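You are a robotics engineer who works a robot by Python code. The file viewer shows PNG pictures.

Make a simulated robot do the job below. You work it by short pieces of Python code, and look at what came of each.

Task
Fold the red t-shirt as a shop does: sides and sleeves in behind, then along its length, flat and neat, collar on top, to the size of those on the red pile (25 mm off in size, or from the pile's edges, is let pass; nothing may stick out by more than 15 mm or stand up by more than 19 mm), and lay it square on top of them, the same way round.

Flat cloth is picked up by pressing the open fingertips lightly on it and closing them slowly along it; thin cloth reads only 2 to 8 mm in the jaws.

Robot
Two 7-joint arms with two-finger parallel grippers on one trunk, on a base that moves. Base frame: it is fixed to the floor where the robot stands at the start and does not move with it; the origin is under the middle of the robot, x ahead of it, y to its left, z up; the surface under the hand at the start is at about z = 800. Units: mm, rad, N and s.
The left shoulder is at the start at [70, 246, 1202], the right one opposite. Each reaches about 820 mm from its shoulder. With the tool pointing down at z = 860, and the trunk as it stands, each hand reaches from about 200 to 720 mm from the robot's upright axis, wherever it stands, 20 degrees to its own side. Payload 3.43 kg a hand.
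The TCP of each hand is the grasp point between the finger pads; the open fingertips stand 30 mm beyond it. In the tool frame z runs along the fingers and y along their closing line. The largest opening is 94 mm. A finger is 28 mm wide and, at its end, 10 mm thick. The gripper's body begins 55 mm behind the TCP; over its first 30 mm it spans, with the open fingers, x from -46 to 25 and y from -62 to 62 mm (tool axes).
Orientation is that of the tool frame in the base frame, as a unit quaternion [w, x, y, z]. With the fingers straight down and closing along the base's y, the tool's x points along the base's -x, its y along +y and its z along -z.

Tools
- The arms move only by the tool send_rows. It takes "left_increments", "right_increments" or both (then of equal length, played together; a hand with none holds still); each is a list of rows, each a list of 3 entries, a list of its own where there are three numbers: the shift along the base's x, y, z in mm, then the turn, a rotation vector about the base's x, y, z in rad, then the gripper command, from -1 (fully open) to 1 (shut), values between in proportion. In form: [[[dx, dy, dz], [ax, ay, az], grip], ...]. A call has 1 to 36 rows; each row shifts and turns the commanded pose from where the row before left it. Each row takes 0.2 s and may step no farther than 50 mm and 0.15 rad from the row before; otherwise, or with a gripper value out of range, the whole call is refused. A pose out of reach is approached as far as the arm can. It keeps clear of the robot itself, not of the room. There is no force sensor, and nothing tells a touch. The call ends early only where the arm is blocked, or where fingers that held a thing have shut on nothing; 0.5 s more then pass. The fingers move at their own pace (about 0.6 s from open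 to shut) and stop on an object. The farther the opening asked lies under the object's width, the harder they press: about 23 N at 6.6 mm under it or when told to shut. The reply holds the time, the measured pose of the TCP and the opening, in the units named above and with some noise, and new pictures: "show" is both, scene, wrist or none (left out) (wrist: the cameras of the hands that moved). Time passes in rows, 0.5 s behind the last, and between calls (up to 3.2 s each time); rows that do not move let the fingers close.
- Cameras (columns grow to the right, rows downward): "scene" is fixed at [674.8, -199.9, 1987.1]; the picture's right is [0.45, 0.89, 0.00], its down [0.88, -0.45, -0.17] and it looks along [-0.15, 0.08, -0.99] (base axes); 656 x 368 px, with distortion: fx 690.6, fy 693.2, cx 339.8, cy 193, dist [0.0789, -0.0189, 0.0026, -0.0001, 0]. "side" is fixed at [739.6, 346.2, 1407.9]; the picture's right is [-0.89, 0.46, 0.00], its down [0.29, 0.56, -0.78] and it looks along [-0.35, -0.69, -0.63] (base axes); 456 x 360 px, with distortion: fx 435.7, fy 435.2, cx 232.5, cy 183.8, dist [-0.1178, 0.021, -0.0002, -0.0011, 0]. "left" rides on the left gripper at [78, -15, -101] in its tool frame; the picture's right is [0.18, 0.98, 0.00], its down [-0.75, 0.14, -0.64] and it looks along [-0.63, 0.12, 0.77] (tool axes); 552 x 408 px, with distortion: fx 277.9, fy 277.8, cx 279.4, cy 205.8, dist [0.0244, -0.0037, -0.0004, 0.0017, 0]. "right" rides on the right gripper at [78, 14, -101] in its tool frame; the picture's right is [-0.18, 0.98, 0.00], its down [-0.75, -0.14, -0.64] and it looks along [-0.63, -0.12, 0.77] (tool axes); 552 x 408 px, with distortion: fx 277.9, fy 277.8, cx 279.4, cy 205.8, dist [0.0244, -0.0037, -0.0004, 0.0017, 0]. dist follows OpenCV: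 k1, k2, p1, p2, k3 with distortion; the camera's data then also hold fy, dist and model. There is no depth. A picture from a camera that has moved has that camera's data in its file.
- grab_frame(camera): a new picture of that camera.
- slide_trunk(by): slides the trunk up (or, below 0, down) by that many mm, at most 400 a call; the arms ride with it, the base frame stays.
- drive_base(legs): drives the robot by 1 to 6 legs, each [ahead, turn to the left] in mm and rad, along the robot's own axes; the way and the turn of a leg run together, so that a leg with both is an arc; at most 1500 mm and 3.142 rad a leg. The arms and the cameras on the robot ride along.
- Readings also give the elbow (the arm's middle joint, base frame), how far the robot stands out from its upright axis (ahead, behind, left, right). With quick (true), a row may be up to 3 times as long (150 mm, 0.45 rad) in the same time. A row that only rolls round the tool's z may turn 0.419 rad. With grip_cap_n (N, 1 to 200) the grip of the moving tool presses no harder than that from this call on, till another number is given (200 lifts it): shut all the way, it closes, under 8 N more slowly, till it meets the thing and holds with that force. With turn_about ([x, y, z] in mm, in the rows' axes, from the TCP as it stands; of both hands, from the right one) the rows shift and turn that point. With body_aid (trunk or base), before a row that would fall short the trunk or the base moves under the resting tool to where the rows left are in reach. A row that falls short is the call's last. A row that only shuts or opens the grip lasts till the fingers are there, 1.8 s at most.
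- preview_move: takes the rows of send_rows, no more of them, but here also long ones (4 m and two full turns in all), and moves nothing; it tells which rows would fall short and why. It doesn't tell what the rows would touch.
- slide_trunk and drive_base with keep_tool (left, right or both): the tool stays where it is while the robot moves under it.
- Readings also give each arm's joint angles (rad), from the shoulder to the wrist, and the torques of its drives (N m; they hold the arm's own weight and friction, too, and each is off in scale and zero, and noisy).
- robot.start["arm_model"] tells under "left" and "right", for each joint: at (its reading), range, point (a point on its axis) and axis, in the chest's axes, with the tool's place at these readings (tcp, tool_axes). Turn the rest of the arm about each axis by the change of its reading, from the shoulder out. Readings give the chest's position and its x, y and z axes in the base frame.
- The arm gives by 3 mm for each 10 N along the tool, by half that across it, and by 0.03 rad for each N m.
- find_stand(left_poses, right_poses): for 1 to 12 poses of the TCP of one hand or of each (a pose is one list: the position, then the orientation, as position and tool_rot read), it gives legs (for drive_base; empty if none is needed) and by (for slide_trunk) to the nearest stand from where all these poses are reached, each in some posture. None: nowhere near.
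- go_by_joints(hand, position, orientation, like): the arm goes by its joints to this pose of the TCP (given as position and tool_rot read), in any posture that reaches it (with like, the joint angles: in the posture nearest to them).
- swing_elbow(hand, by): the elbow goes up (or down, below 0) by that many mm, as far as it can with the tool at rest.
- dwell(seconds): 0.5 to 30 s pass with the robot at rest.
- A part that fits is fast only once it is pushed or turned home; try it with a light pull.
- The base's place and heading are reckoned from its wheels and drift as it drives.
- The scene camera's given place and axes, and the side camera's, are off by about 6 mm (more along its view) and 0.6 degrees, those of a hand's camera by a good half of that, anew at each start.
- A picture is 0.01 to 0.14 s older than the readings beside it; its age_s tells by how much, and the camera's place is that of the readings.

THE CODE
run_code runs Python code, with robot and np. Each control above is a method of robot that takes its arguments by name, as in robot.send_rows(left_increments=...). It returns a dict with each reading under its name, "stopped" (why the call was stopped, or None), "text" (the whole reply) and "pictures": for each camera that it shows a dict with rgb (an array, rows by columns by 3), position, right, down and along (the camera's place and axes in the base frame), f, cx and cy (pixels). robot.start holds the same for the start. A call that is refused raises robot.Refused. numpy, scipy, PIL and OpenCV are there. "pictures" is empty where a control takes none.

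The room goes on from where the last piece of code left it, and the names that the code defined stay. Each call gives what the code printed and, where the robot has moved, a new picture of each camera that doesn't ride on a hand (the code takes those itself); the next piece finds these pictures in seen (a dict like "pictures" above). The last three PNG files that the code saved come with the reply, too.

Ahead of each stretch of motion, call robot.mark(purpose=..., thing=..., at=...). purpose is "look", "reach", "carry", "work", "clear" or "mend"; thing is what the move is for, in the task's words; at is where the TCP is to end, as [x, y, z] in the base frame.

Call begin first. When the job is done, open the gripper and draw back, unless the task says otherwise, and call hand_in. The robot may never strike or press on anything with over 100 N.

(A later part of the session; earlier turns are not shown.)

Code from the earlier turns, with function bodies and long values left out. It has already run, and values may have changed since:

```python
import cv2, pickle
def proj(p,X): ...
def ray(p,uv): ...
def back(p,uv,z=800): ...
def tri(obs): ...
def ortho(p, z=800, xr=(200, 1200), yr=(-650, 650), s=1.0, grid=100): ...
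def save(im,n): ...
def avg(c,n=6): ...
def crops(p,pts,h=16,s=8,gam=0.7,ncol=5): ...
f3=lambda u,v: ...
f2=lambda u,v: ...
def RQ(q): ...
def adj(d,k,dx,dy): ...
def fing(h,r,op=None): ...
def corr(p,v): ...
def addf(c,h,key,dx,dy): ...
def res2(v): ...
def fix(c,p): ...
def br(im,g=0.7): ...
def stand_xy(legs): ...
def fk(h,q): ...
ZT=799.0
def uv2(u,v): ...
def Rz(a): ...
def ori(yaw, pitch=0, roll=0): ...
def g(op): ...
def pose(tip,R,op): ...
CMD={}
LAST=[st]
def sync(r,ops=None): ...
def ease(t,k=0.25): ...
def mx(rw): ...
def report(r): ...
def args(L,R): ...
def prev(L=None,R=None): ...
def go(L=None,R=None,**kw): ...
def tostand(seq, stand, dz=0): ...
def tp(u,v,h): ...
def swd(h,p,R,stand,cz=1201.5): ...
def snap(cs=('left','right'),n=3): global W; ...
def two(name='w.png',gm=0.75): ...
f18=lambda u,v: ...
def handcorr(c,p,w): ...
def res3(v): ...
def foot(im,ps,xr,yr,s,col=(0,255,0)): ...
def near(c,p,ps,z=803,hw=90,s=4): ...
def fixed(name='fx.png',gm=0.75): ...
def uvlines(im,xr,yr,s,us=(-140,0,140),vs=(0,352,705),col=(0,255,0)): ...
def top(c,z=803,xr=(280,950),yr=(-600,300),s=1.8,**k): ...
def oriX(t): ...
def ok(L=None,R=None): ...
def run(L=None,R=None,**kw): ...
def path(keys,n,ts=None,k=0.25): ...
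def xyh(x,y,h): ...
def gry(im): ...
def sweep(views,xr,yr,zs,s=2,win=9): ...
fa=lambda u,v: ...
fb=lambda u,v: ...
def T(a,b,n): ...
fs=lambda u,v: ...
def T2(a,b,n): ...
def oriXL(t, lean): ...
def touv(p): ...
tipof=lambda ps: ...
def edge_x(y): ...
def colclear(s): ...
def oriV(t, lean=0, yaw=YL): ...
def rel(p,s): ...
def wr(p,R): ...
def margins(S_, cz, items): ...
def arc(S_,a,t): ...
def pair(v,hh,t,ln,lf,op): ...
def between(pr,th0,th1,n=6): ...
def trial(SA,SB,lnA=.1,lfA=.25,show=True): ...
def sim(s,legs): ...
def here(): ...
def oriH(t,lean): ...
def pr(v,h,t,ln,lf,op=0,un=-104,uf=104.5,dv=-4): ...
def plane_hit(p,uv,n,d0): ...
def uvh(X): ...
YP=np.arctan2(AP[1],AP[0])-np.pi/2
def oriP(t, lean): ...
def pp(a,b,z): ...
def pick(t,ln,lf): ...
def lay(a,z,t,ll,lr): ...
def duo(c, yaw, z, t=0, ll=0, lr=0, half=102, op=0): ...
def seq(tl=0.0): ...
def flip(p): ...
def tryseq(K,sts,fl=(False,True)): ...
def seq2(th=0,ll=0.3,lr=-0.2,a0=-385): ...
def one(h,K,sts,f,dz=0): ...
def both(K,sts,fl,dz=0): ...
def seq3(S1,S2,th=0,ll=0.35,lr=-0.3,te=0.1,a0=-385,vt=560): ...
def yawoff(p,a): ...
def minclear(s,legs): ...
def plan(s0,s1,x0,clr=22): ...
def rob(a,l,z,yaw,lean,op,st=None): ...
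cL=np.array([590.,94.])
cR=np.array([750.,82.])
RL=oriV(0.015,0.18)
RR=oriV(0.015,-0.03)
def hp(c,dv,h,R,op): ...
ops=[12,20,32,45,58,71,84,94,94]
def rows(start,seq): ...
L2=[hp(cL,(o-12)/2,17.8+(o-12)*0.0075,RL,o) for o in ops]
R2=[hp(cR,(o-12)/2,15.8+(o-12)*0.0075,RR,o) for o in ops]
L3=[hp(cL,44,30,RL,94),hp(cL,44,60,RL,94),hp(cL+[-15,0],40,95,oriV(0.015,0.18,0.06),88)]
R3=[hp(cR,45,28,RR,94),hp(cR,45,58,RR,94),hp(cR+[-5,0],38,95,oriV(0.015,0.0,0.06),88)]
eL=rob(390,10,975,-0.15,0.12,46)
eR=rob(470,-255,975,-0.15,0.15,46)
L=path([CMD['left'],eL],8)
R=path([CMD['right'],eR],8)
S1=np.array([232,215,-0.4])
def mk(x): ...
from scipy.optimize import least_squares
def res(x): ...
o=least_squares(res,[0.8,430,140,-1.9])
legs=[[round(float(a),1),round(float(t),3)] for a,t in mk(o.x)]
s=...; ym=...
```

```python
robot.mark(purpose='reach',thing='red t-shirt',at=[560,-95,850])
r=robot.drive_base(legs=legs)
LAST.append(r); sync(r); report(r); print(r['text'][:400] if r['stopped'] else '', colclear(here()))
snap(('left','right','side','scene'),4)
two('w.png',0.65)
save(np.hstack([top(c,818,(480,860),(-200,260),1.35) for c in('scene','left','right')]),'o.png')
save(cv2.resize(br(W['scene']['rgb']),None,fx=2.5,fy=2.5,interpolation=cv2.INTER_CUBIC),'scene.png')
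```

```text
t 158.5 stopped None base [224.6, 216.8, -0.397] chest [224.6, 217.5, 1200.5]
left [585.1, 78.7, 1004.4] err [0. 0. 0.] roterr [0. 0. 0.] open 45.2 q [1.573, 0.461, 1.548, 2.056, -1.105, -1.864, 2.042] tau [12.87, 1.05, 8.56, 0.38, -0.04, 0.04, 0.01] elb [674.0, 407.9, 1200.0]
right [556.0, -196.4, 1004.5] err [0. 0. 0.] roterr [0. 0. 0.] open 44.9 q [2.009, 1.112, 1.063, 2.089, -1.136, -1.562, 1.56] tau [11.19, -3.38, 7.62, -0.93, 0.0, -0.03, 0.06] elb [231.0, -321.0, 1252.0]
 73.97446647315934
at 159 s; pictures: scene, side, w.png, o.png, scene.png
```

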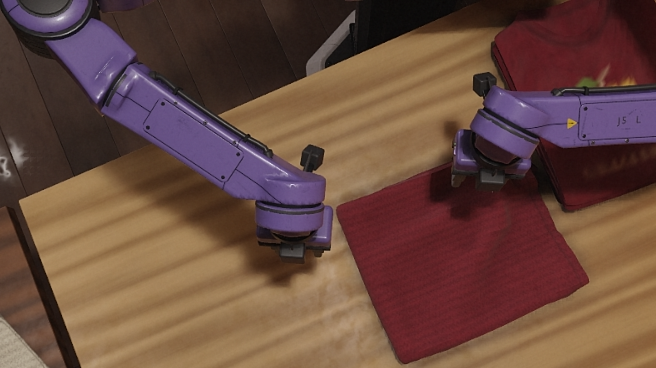

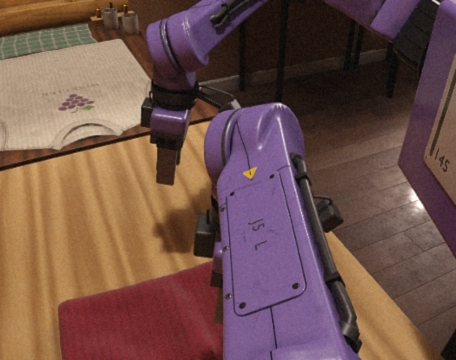

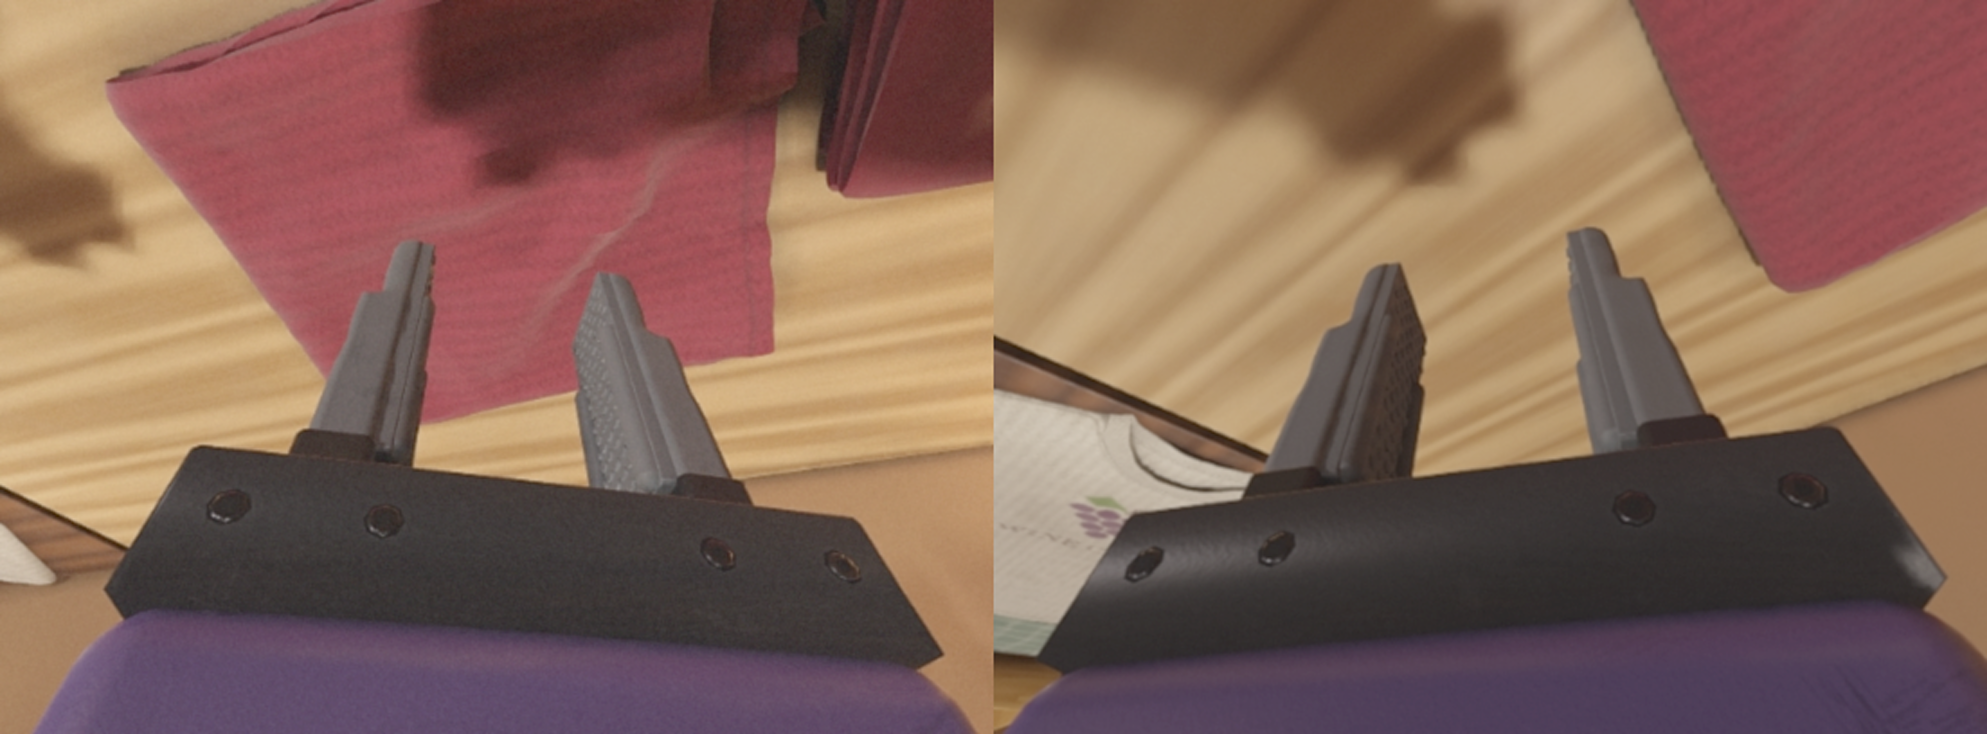

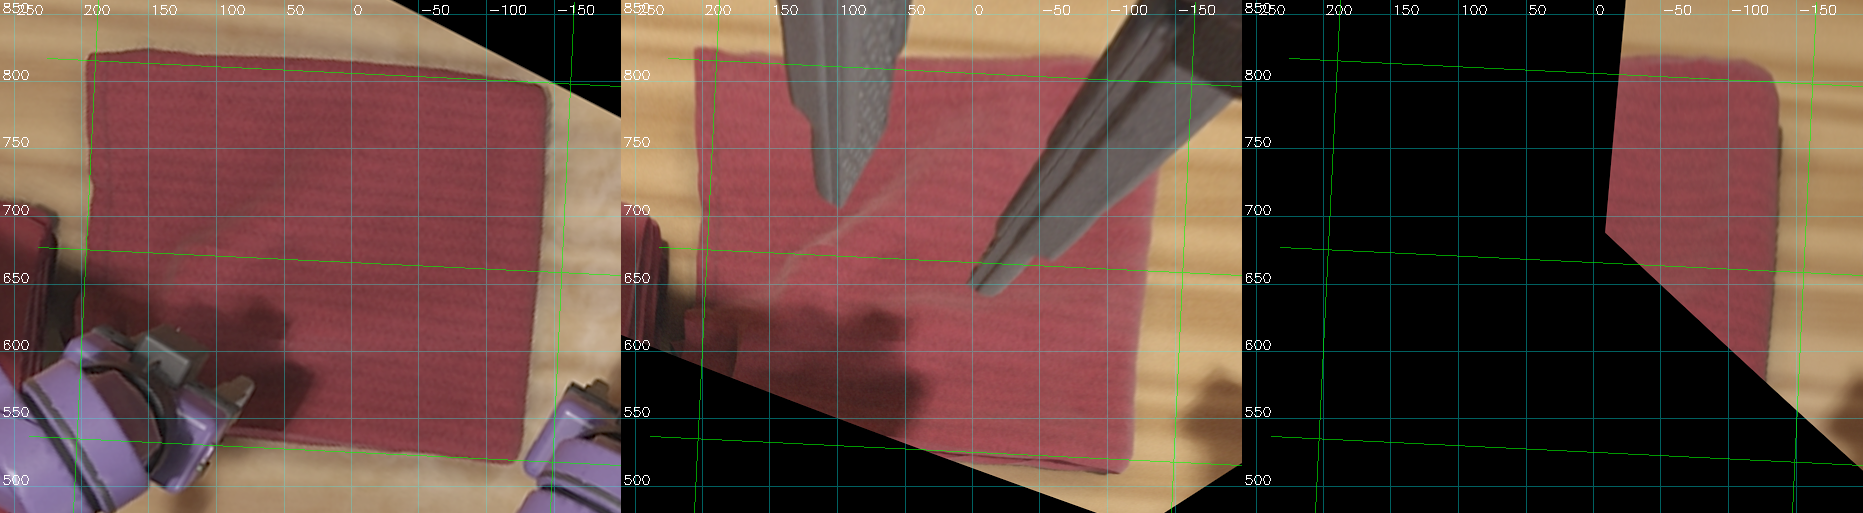

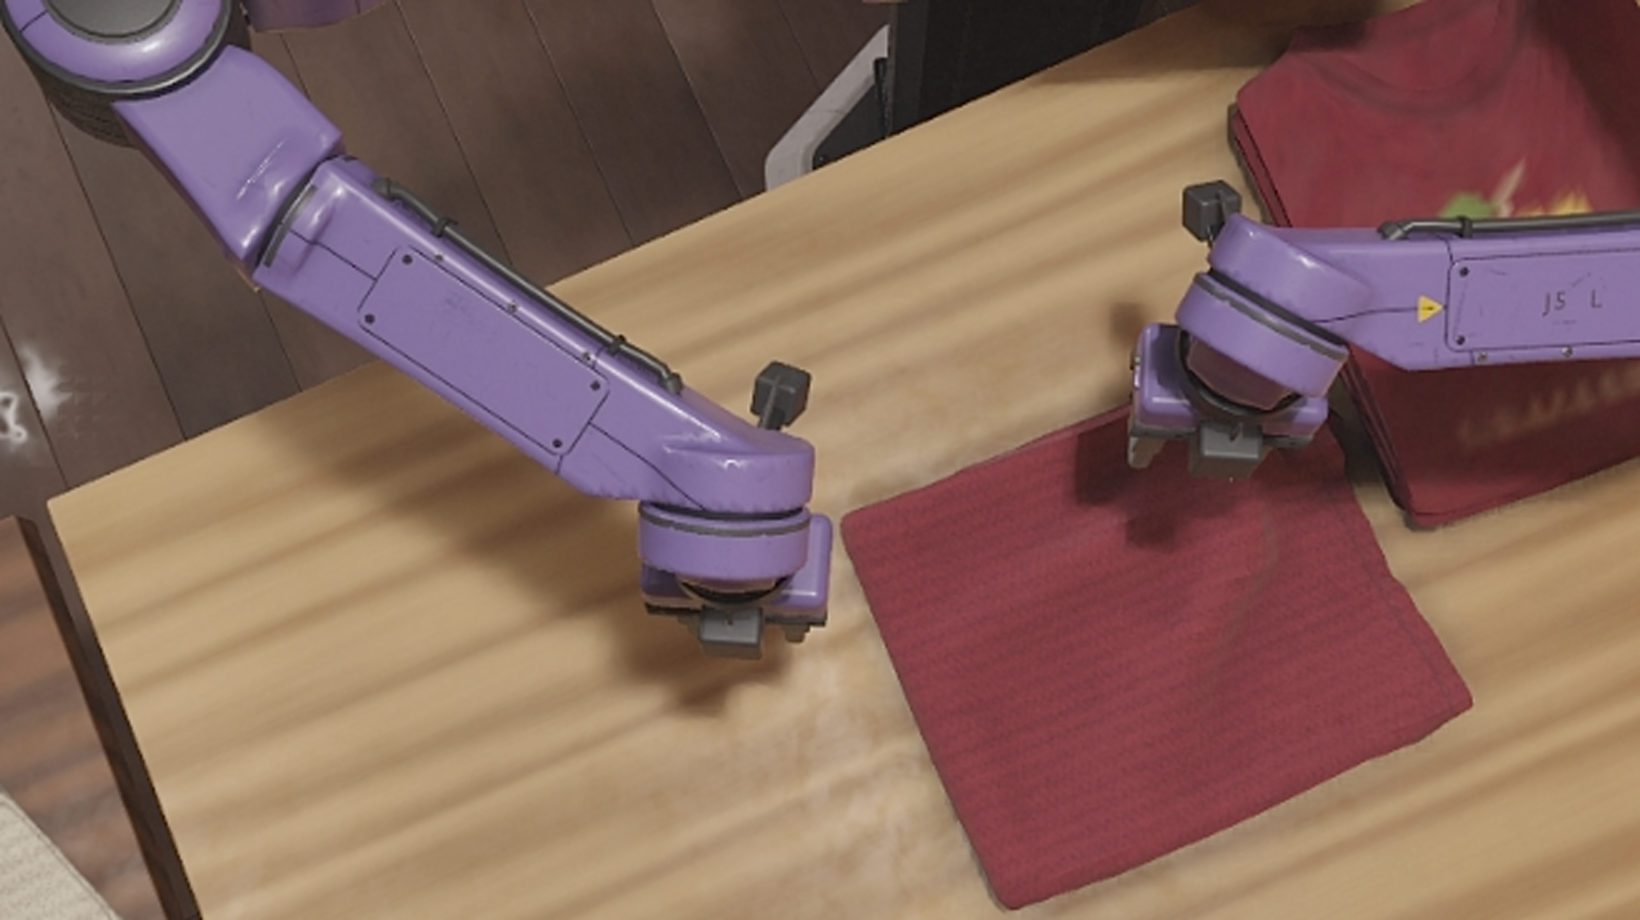

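```python
save(np.hstack([br(ortho(W[c],813,(490,840),(-180,-20),3,20),0.6) for c in('scene','side','left','right')]),'o.png')
r=LAST[-1]
im=cv2.resize(br(W['side']['rgb'],0.55),None,fx=5,fy=5,interpolation=cv2.INTER_CUBIC)
for h in('left','right'):
    for k,X in fing(h,r).items():
        q=(proj(W['side'],X)+0.5)*5-0.5; cv2.circle(im,(int(q[0]),int(q[1])),2,(0,255,0),-1)
save(im[600:1100,600:1200],'side.png')
```

```text
at 159 s; pictures: o.png, side.png
```

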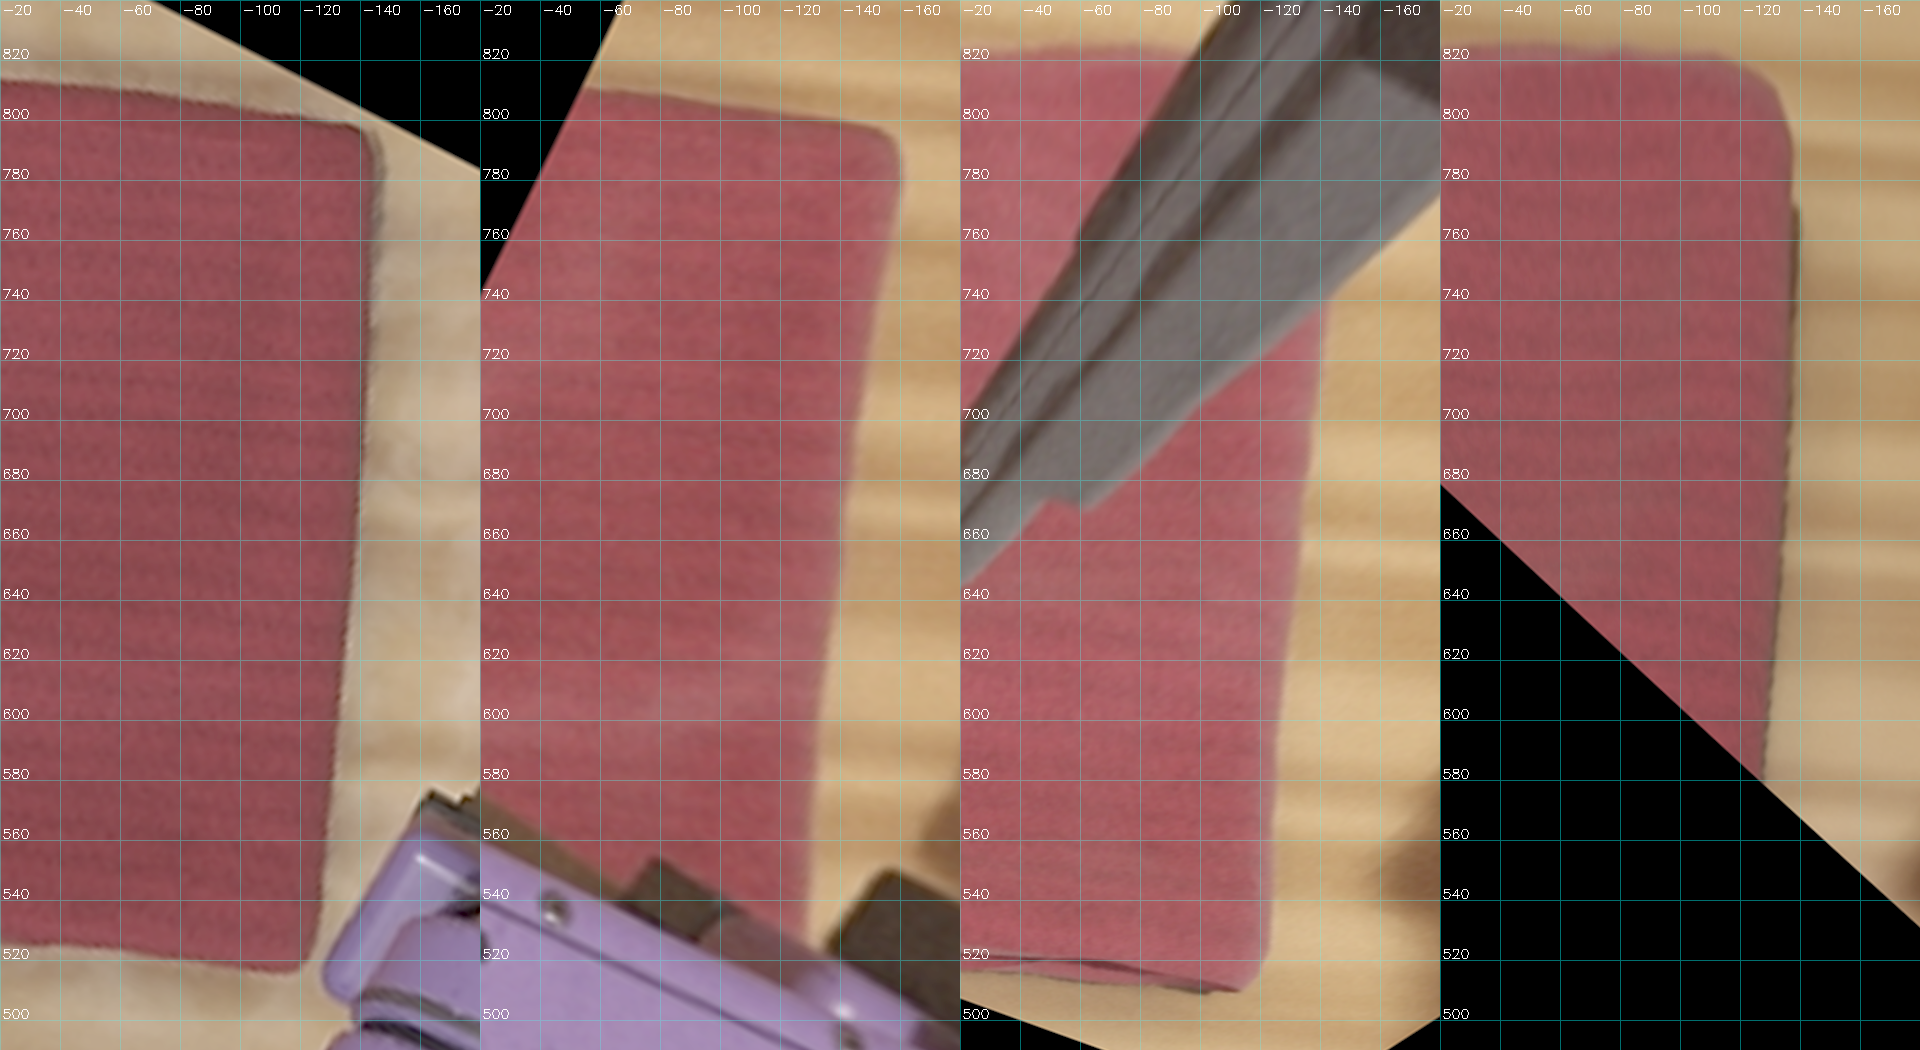

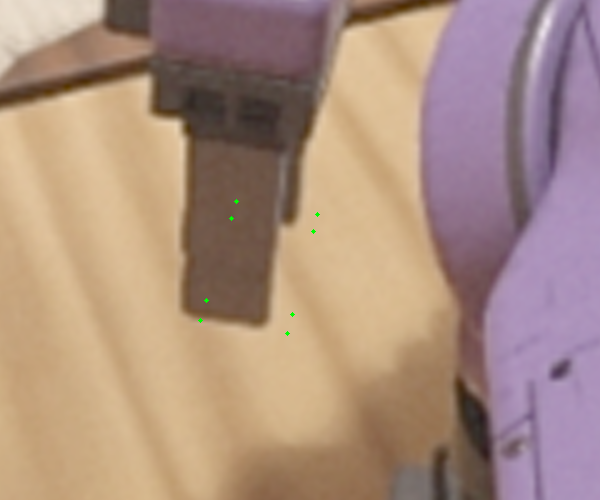

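```python
RL=oriH(0.10,0.08); RR=oriH(0.10,0.12)
def byin(P,R,op): return pose(np.array(P)-op/2*R.apply([0,1,0]),R,op)
PL=np.array([556,-81.5,ZT+15.5]); PR=np.array([757,-95.0,ZT+16.0])
up=lambda z: np.array([0,0,z])
L=path([CMD['left'],pose([572,10,945],oriV(0.03,0.1,-0.35),46),byin(PL+up(75),RL,46),byin(PL+up(32),RL,46)],13,ts=[0,0.4,0.8,1])
R=path([CMD['right'],pose([690,-160,945],oriV(0.05,0.13,-0.25),46),byin(PR+up(75),RR,46),byin(PR+up(32),RR,46)],13,ts=[0,0.4,0.8,1])
robot.mark(purpose='reach',thing='red t-shirt',at=[float(x) for x in np.round(byin(PL,RL,46)[0])])
r=run(L,R)
snap(('left','right'),4); two('w.png',0.6)
save(np.hstack([near('left',W['left'],CMD['left'],813,90,4),near('right',W['right'],CMD['right'],815,90,4)]),'o.png')
```

```text
t 161.7 stopped None base [224.6, 216.8, -0.397] chest [224.3, 217.5, 1200.6]
left [551.5, -107.0, 874.1] err [-0.2  0.1  0.1] roterr [ 0.001  0.001 -0.001] open 45.2 q [1.365, -0.368, 1.347, 0.965, -1.176, -1.745, 2.227] tau [12.65, -2.59, 6.64, 0.22, -0.03, -0.04, -0.01] elb [567.0, 200.0, 1141.0]
right [751.4, -120.4, 873.9] err [-0.2  0.1 -0.5] roterr [-0.001  0.001 -0.001] open 44.9 q [1.503, 0.374, 1.244, 1.121, -1.072, -1.272, 0.764] tau [18.03, -0.4, 6.71, -0.75, 0.11, 0.15, 0.04] elb [421.0, -217.0, 1172.0]
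at 162 s; pictures: scene, side, w.png, o.png
```

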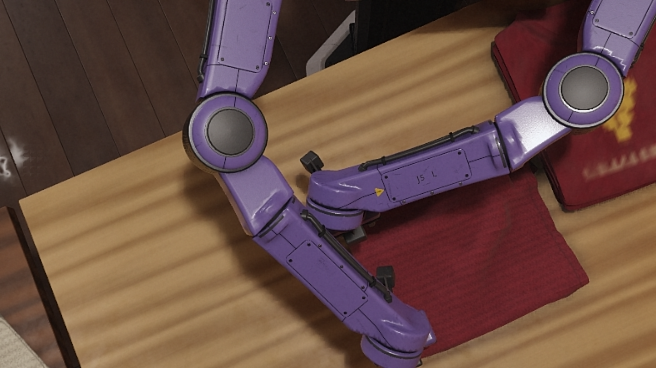

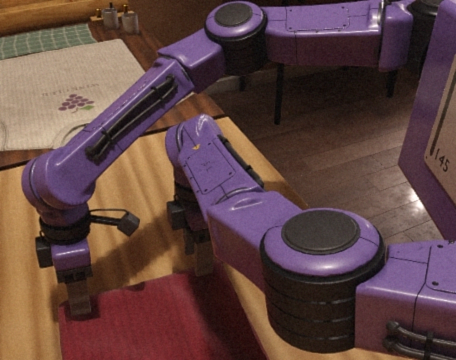

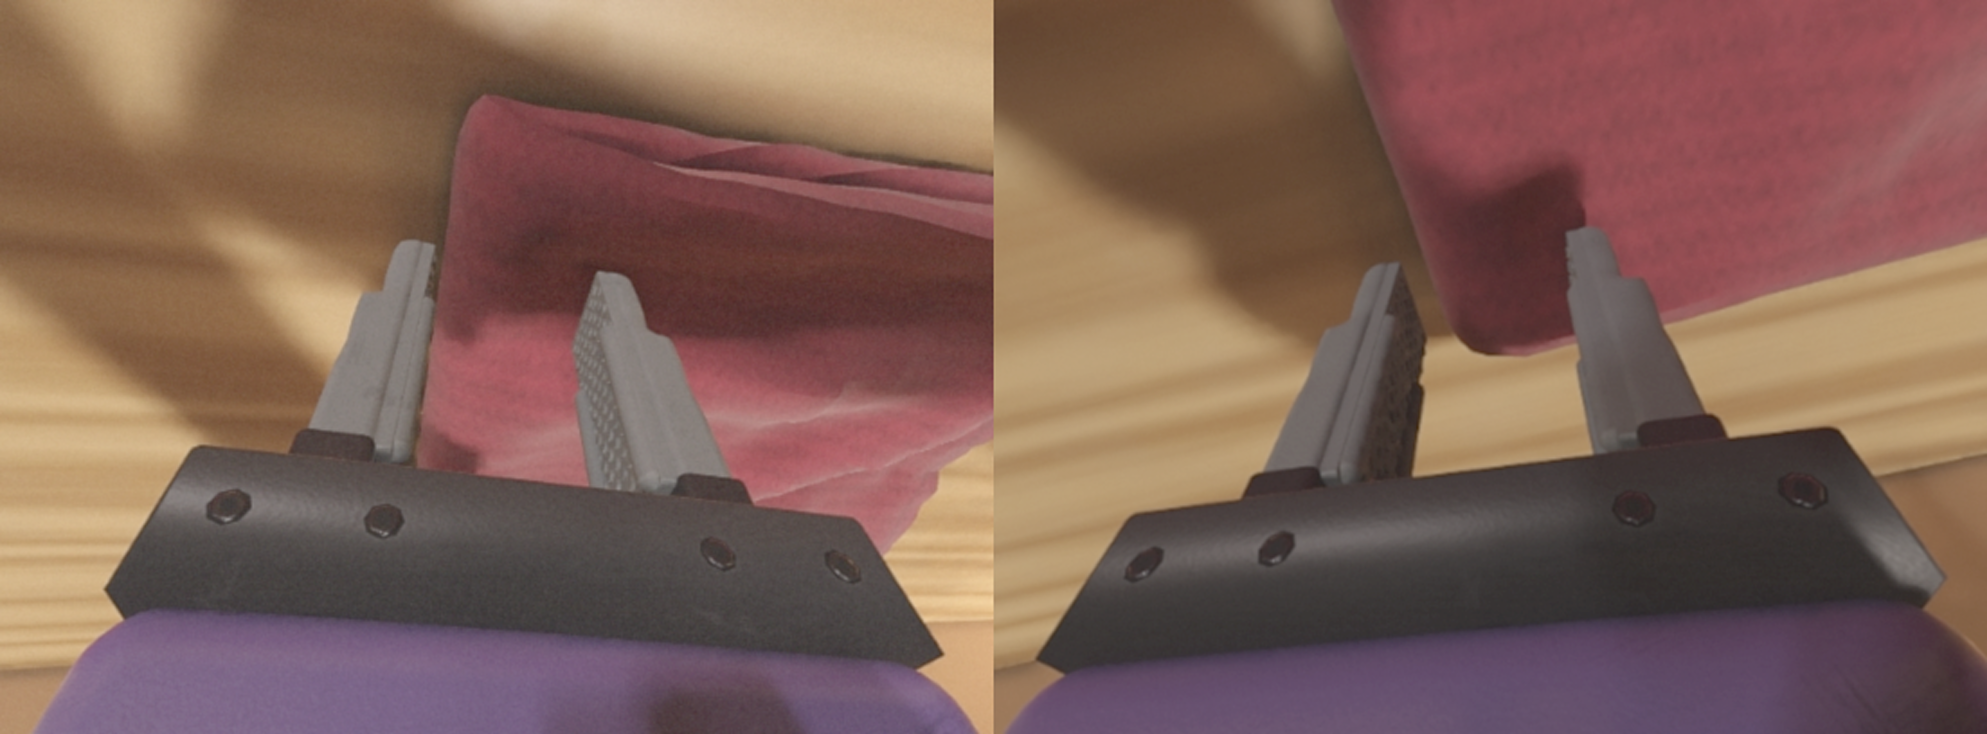

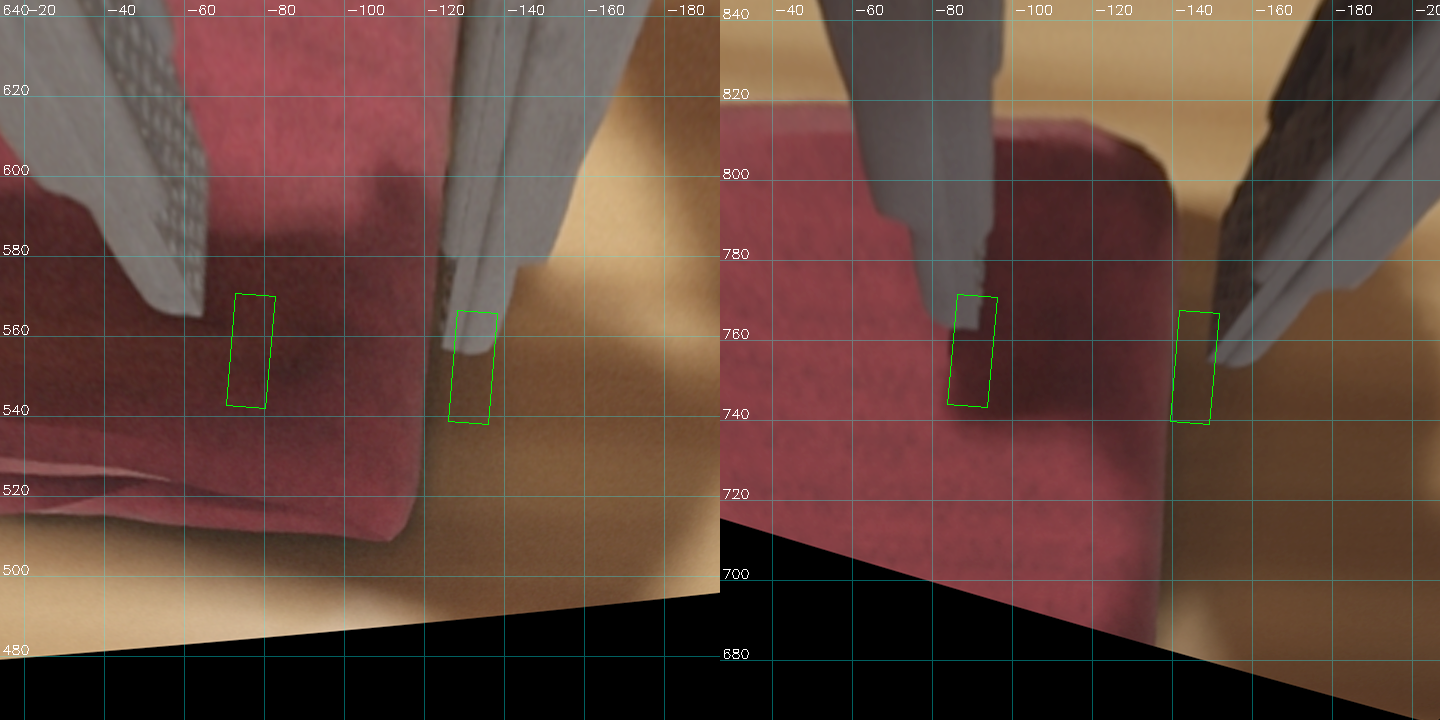

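```python
PL=np.array([556,-80.0,ZT+15.5]); PR=np.array([757,-97.5,ZT+16.5])
L=[byin(PL+up(z),RL,46) for z in (18,7,2,0)]; R=[byin(PR+up(z),RR,46) for z in (18,7,2,0)]
r=run(L,R)
snap(('left','right'),4); two('w.png',0.6)
save(np.hstack([near('left',W['left'],CMD['left'],813,90,4),near('right',W['right'],CMD['right'],815,90,4)]),'o.png')
```

```text
t 163.1 stopped None base [224.6, 216.8, -0.397] chest [224.3, 217.6, 1200.3]
left [551.5, -105.6, 842.2] err [-0.2  0.   0.2] roterr [ 0.001  0.001 -0.001] open 45.2 q [1.295, -0.387, 1.319, 0.902, -1.244, -1.691, 2.182] tau [12.39, -3.66, 6.44, 0.26, -0.11, -0.17, 0.01] elb [558.0, 199.0, 1123.0]
right [751.7, -122.8, 842.8] err [ 0.1  0.2 -0.1] roterr [-0.001  0.001 -0.001] open 44.9 q [1.45, 0.342, 1.223, 1.054, -1.089, -1.213, 0.712] tau [17.46, -0.54, 6.45, -0.86, 0.1, 0.11, 0.05] elb [425.0, -209.0, 1156.0]
at 163 s; pictures: scene, side, w.png, o.png
```

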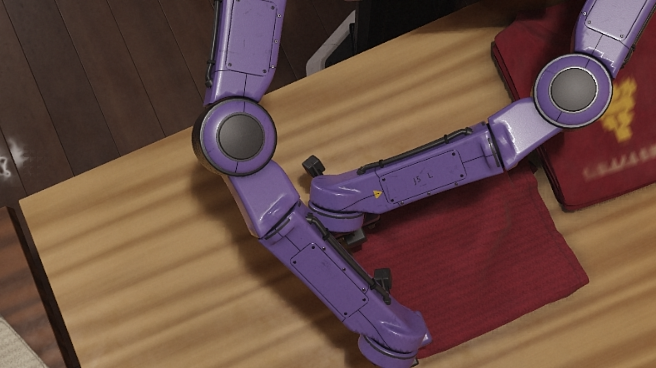

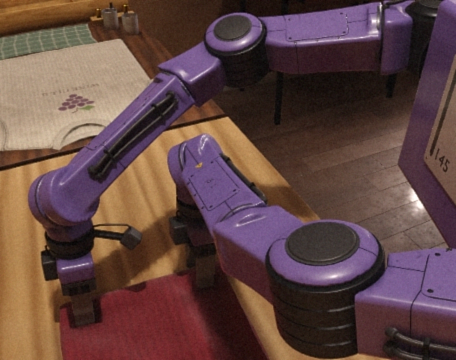

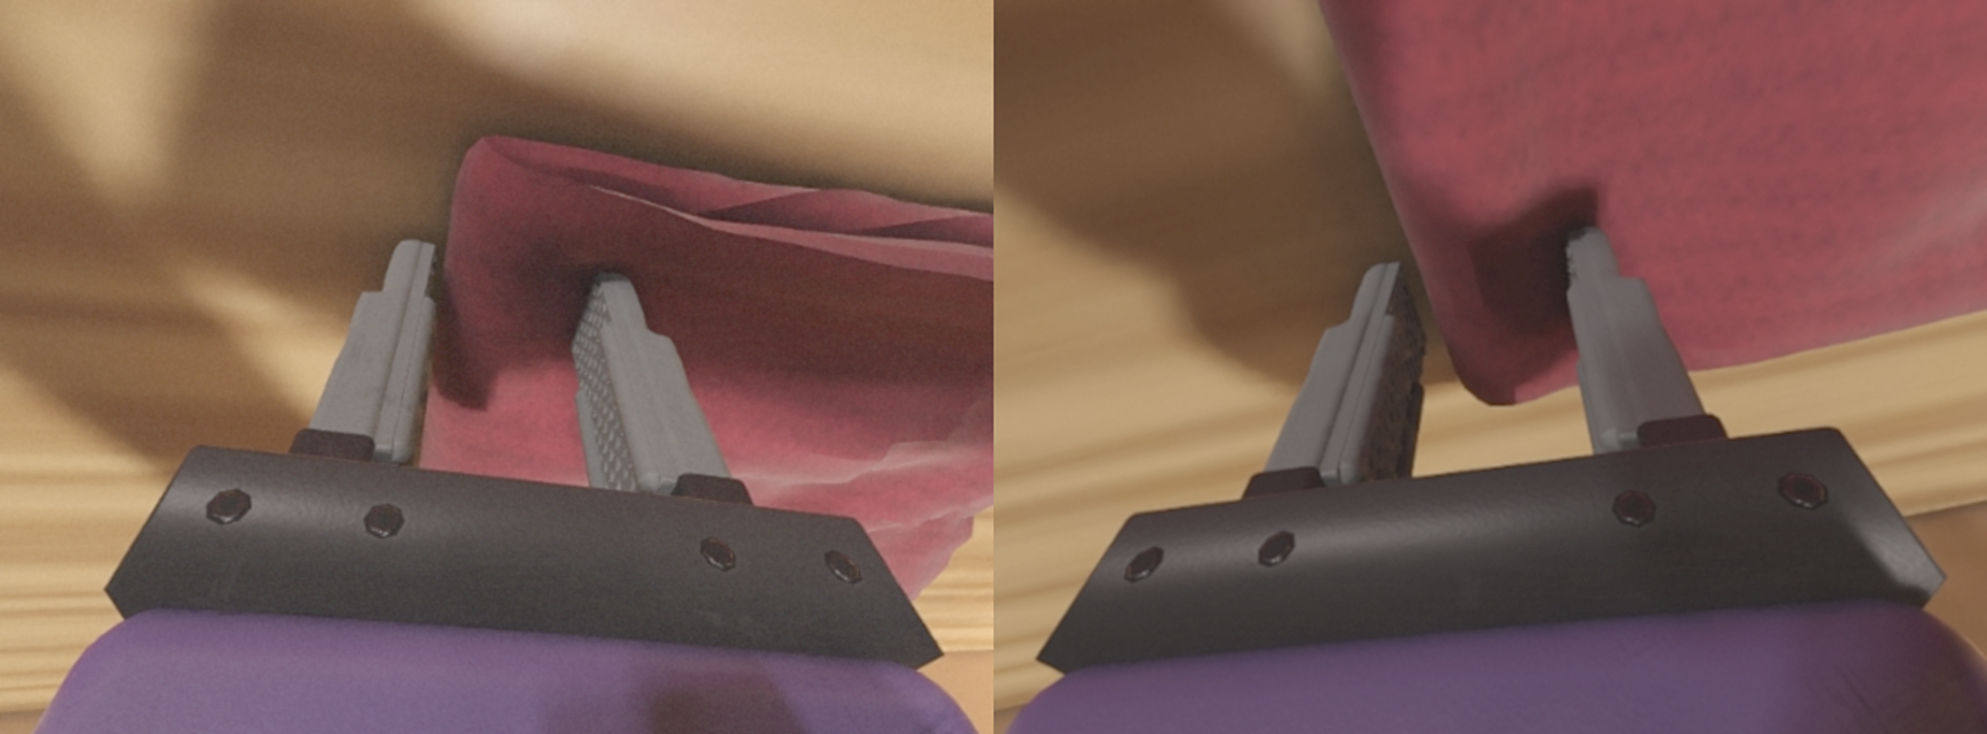

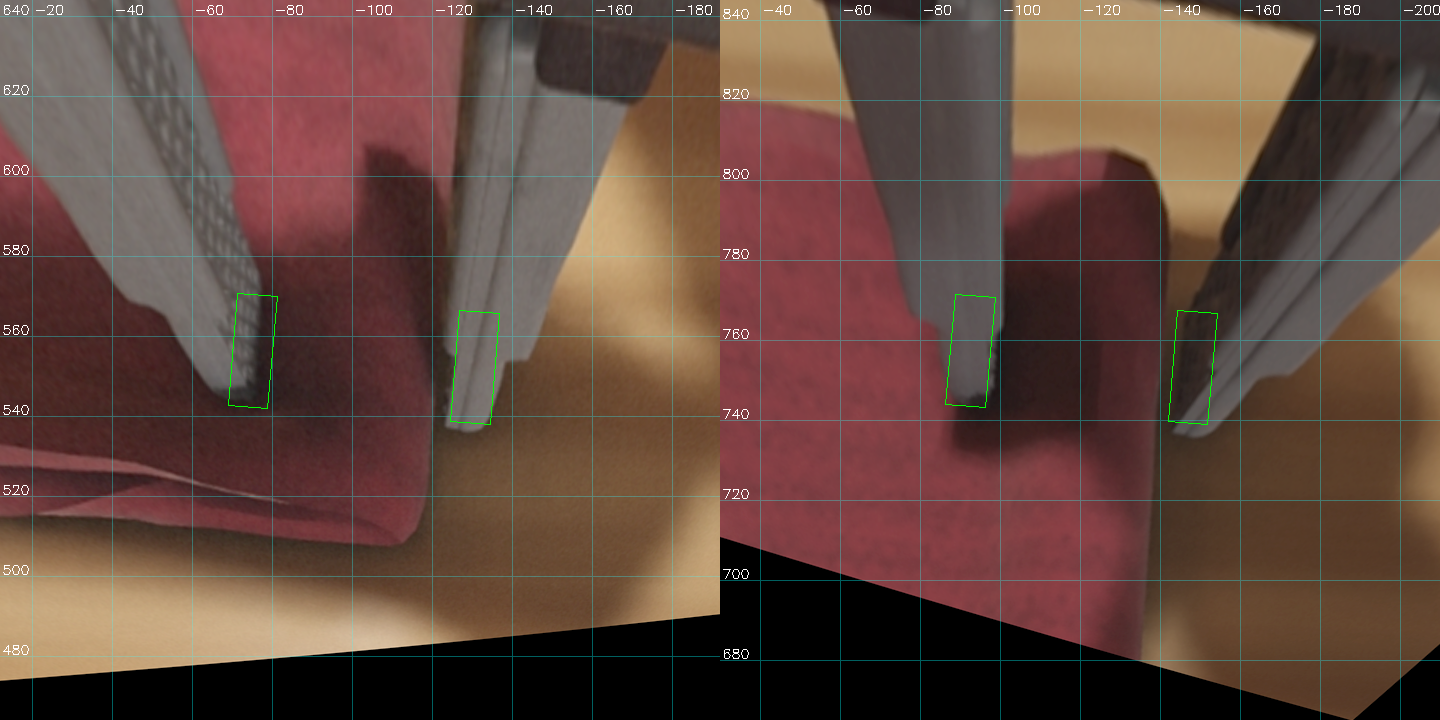

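```python
PL=PL-up(3); PR=PR-up(3.3)
r=run([byin(PL,RL,46)],[byin(PR,RR,46)])
```

```text
t 163.6 stopped None base [224.6, 216.8, -0.397] chest [224.2, 217.6, 1200.3]
left [551.4, -105.8, 839.5] err [-0.3 -0.2  0.5] roterr [ 0.001  0.001 -0.001] open 45.2 q [1.288, -0.391, 1.316, 0.894, -1.248, -1.684, 2.175] tau [12.31, -3.56, 5.74, 0.29, -0.12, -0.01, 0.0] elb [557.0, 198.0, 1122.0]
right [751.7, -122.9, 840.2] err [0.1 0.1 0.6] roterr [-0.001  0.001 -0.001] open 44.9 q [1.445, 0.339, 1.222, 1.045, -1.089, -1.21, 0.707] tau [17.49, -0.74, 6.05, -0.92, 0.04, 0.14, 0.03] elb [425.0, -208.0, 1155.0]
at 164 s; pictures: scene, side
```

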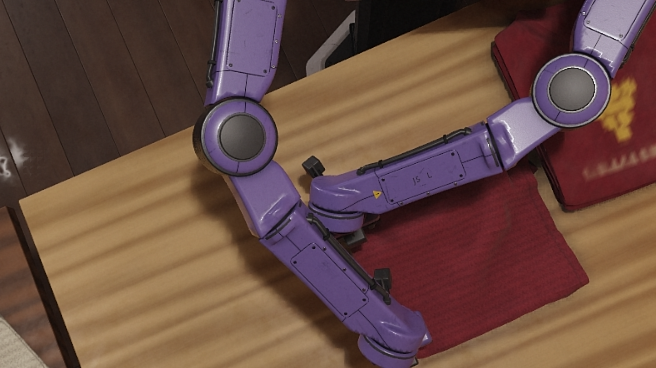

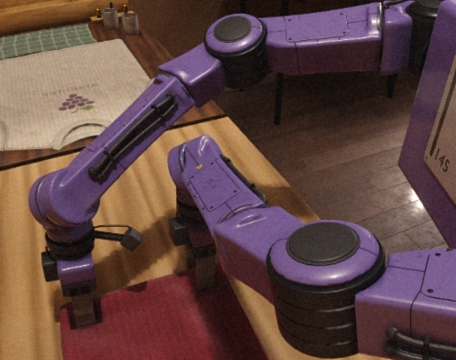

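```python
def cl(P,R):
    out=[byin(P,R,o) for o in (40,34,28,22,16)]
    e=byin(P,R,11); return out+[(e[0],e[1],8),(e[0],e[1],0)]
L=cl(PL,RL); R=cl(PR,RR)
robot.mark(purpose='reach',thing='red t-shirt',at=[float(x) for x in np.round(L[-1][0])])
r=run(L,R)
snap(('left','right','side','scene'),4); two('w.png',0.6)
save(np.hstack([near('left',W['left'],CMD['left'],813,90,4),near('right',W['right'],CMD['right'],815,90,4)]),'o.png')
```

```text
t 165.7 stopped None base [224.6, 216.8, -0.397] chest [223.6, 217.6, 1199.8]
left [551.9, -88.7, 843.5] err [-1.2 -0.4  2.8] roterr [-0.005 -0.003 -0.002] open 8.9 q [1.326, -0.305, 1.304, 1.045, -1.241, -1.672, 2.234] tau [11.32, -0.94, 4.85, 0.47, 0.08, -0.22, 0.08] elb [577.0, 214.0, 1128.0]
right [751.9, -105.4, 842.0] err [-1.   0.3  0.7] roterr [ 0.001 -0.001 -0.001] open 7.3 q [1.445, 0.321, 1.232, 1.07, -1.112, -1.215, 0.757] tau [18.18, -0.03, 6.26, -0.22, 0.15, 0.16, 0.02] elb [428.0, -204.0, 1154.0]
at 166 s; pictures: scene, side, w.png, o.png
```

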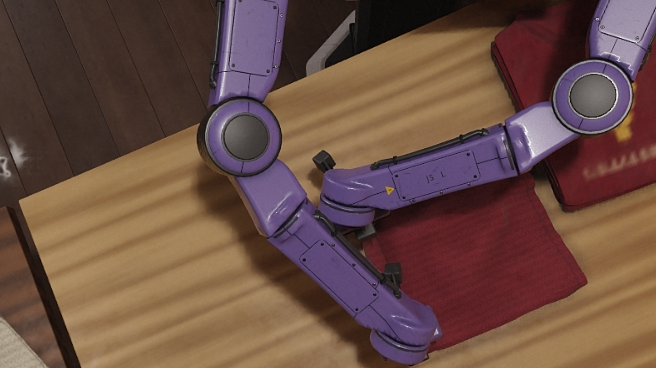

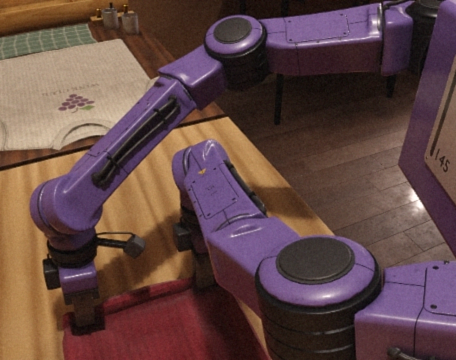

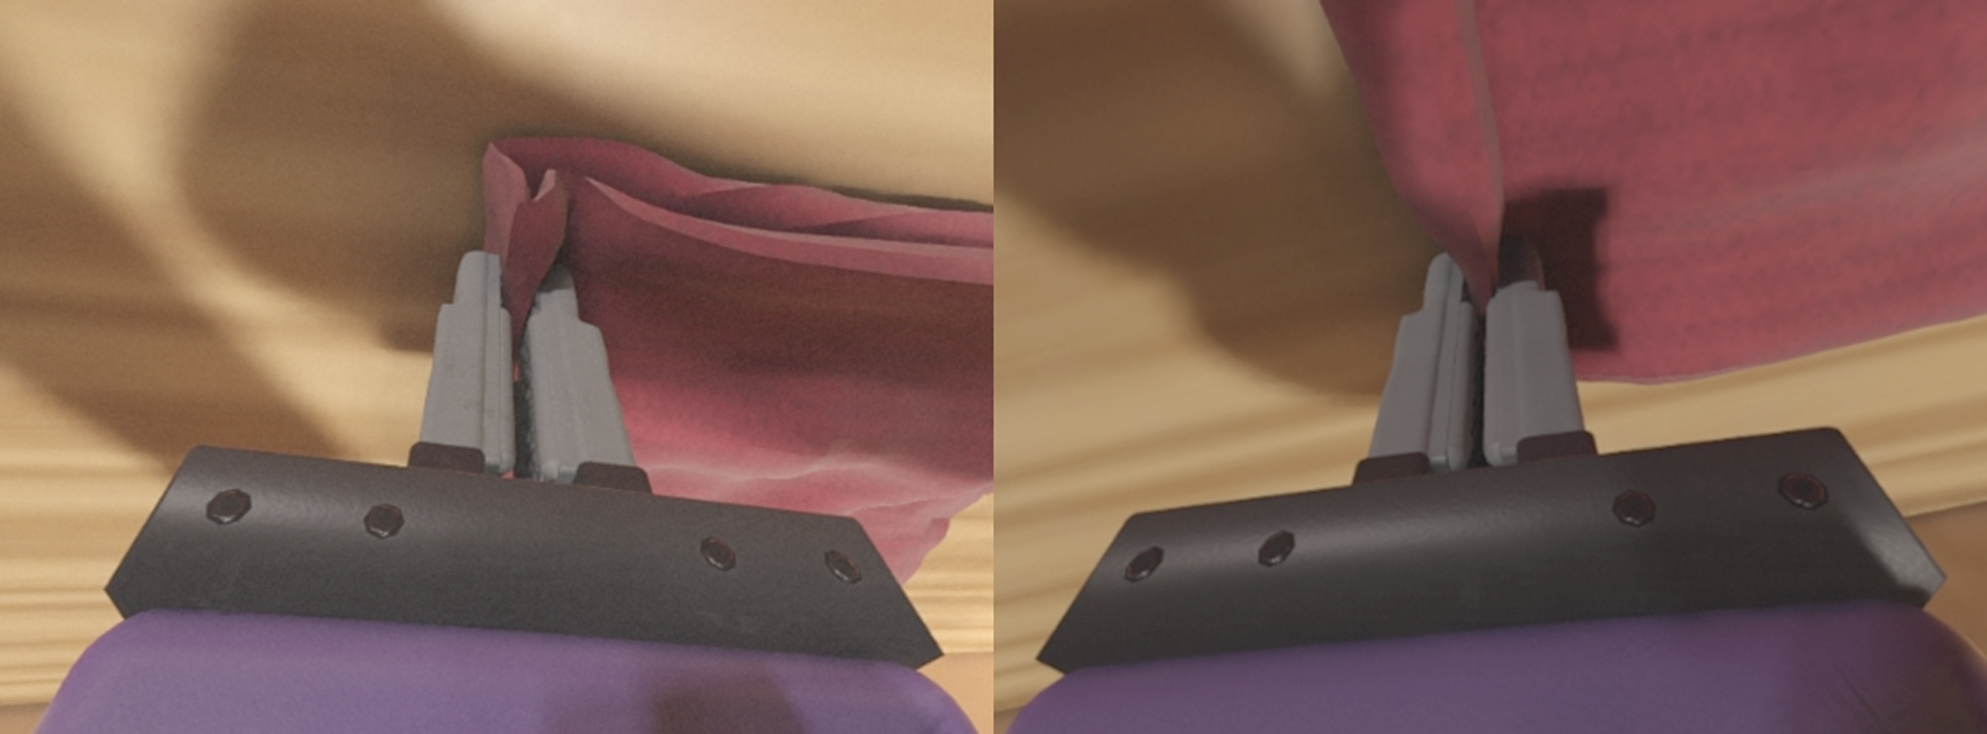

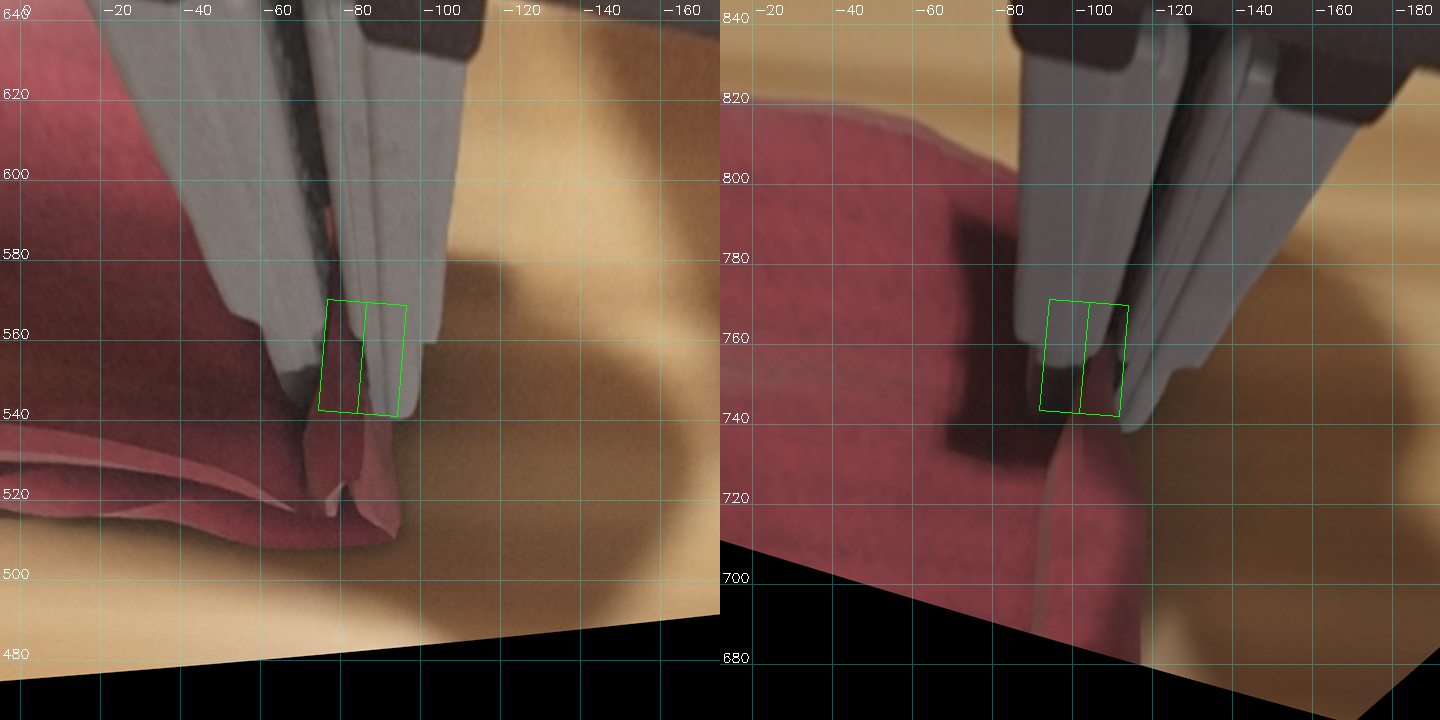

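```python
tl,tr=tipof(CMD['left']),tipof(CMD['right']); c0=(tl+tr)[:2]/2; y0=np.arctan2(*(tr-tl)[[1,0]]); HALF=np.linalg.norm((tr-tl)[:2])/2
print(tl,tr,c0,y0,HALF)
OFF=np.array([-4.,6.])
def D(c,yaw,z,t,ll,lr,off=0,half=None):
    k=duo(c,yaw,z,t,ll,lr,HALF if half is None else half); return k[0],yawoff(k[1],off)
S1=here(); legs2=[[-165,-0.3],[0,0.65]]; S2=sim(S1,legs2); print(S2)
def build(ll,lr,off,a0=-385):
    A=[D(c0+[1,14],y0,865,-0.07,0.08,0.12),D(c0+[0,70],y0,1000,0,0.1,0.12),D(c0+[-14,140],y0-0.05,1130,0,0.12,0.12),D(c0+[-45,195],y0-0.3,1215,0,0.15,0.08)]
    T=Rz(S1[2]-S2[2]); c2=pp(a0,0,0)+np.r_[OFF,0]-np.r_[S2[:2],0]; c1=(T.apply(c2)+np.r_[S1[:2],0])[:2]; y1=YP+S1[2]-S2[2]
    ca=c0+[-45,195]
    A+=[D(ca*(1-a)+c1*a,(y0-0.3)*(1-a)+y1*a,1238,0,0.15+(ll-0.15)*a,0.08+(lr-0.08)*a,off*a*a) for a in (0.25,0.5,0.75,1)]
    P=lambda a: pp(a,0,0)[:2]+OFF
    B=[D(P(a0),YP,1205,0,ll,lr,off),D(P(-290),YP,1125,0,ll*0.9,lr*0.9,off*0.6),D(P(-150),YP,1000,0,ll*0.8,lr*0.8,0),D(P(-12),YP,875,0.1,0.12,-0.15)]
    return A,B,c1
for ll,lr,off in [(0.15,-0.1,0.3),(0.2,-0.2,0.25),(0.3,-0.3,0.2),(0.3,-0.35,0.3)]:
    A,B,c1=build(ll,lr,off)
    a=args([k[0] for k in A]+tostand([k[0] for k in B],S2),[k[1] for k in A]+tostand([k[1] for k in B],S2))
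    print(ll,lr,off,c1.round(),robot.preview_move(**a)['text'])
```

```text
[555.58918804 -85.45710272 810.95112533] [ 756.58918804 -102.95710272  811.65112533] [656.08918804 -94.20710272] -0.08684568088252861 100.88018883804689
[ 83.20323027 303.09953877  -0.047     ]
0.15 -0.1 0.3 [493. 225.] right hand would fall short: row 8 (row 8: joint 1, 7 at its end (1 is at the shoulder); short by 9.0 mm and 0.035 rad; another posture of the arm reaches the last pose; with body_aid the robot looks for a place from which the rows are in reach)
0.2 -0.2 0.25 [493. 225.] right hand would fall short: row 8 (row 8: joint 1, 7 at its end (1 is at the shoulder); short by 7.0 mm and 0.017 rad; another posture of the arm reaches the last pose; with body_aid the robot looks for a place from which the rows are in reach)
0.3 -0.3 0.2 [493. 225.] right hand would fall short: row 8 (row 8: joint 1, 7 at its end (1 is at the shoulder); short by 6.0 mm and 0.017 rad; another posture of the arm reaches the last pose; with body_aid the robot looks for a place from which the rows are in reach)
0.3 -0.35 0.3 [493. 225.] every row is in reach
at 166 s; pictures: scene, side
```

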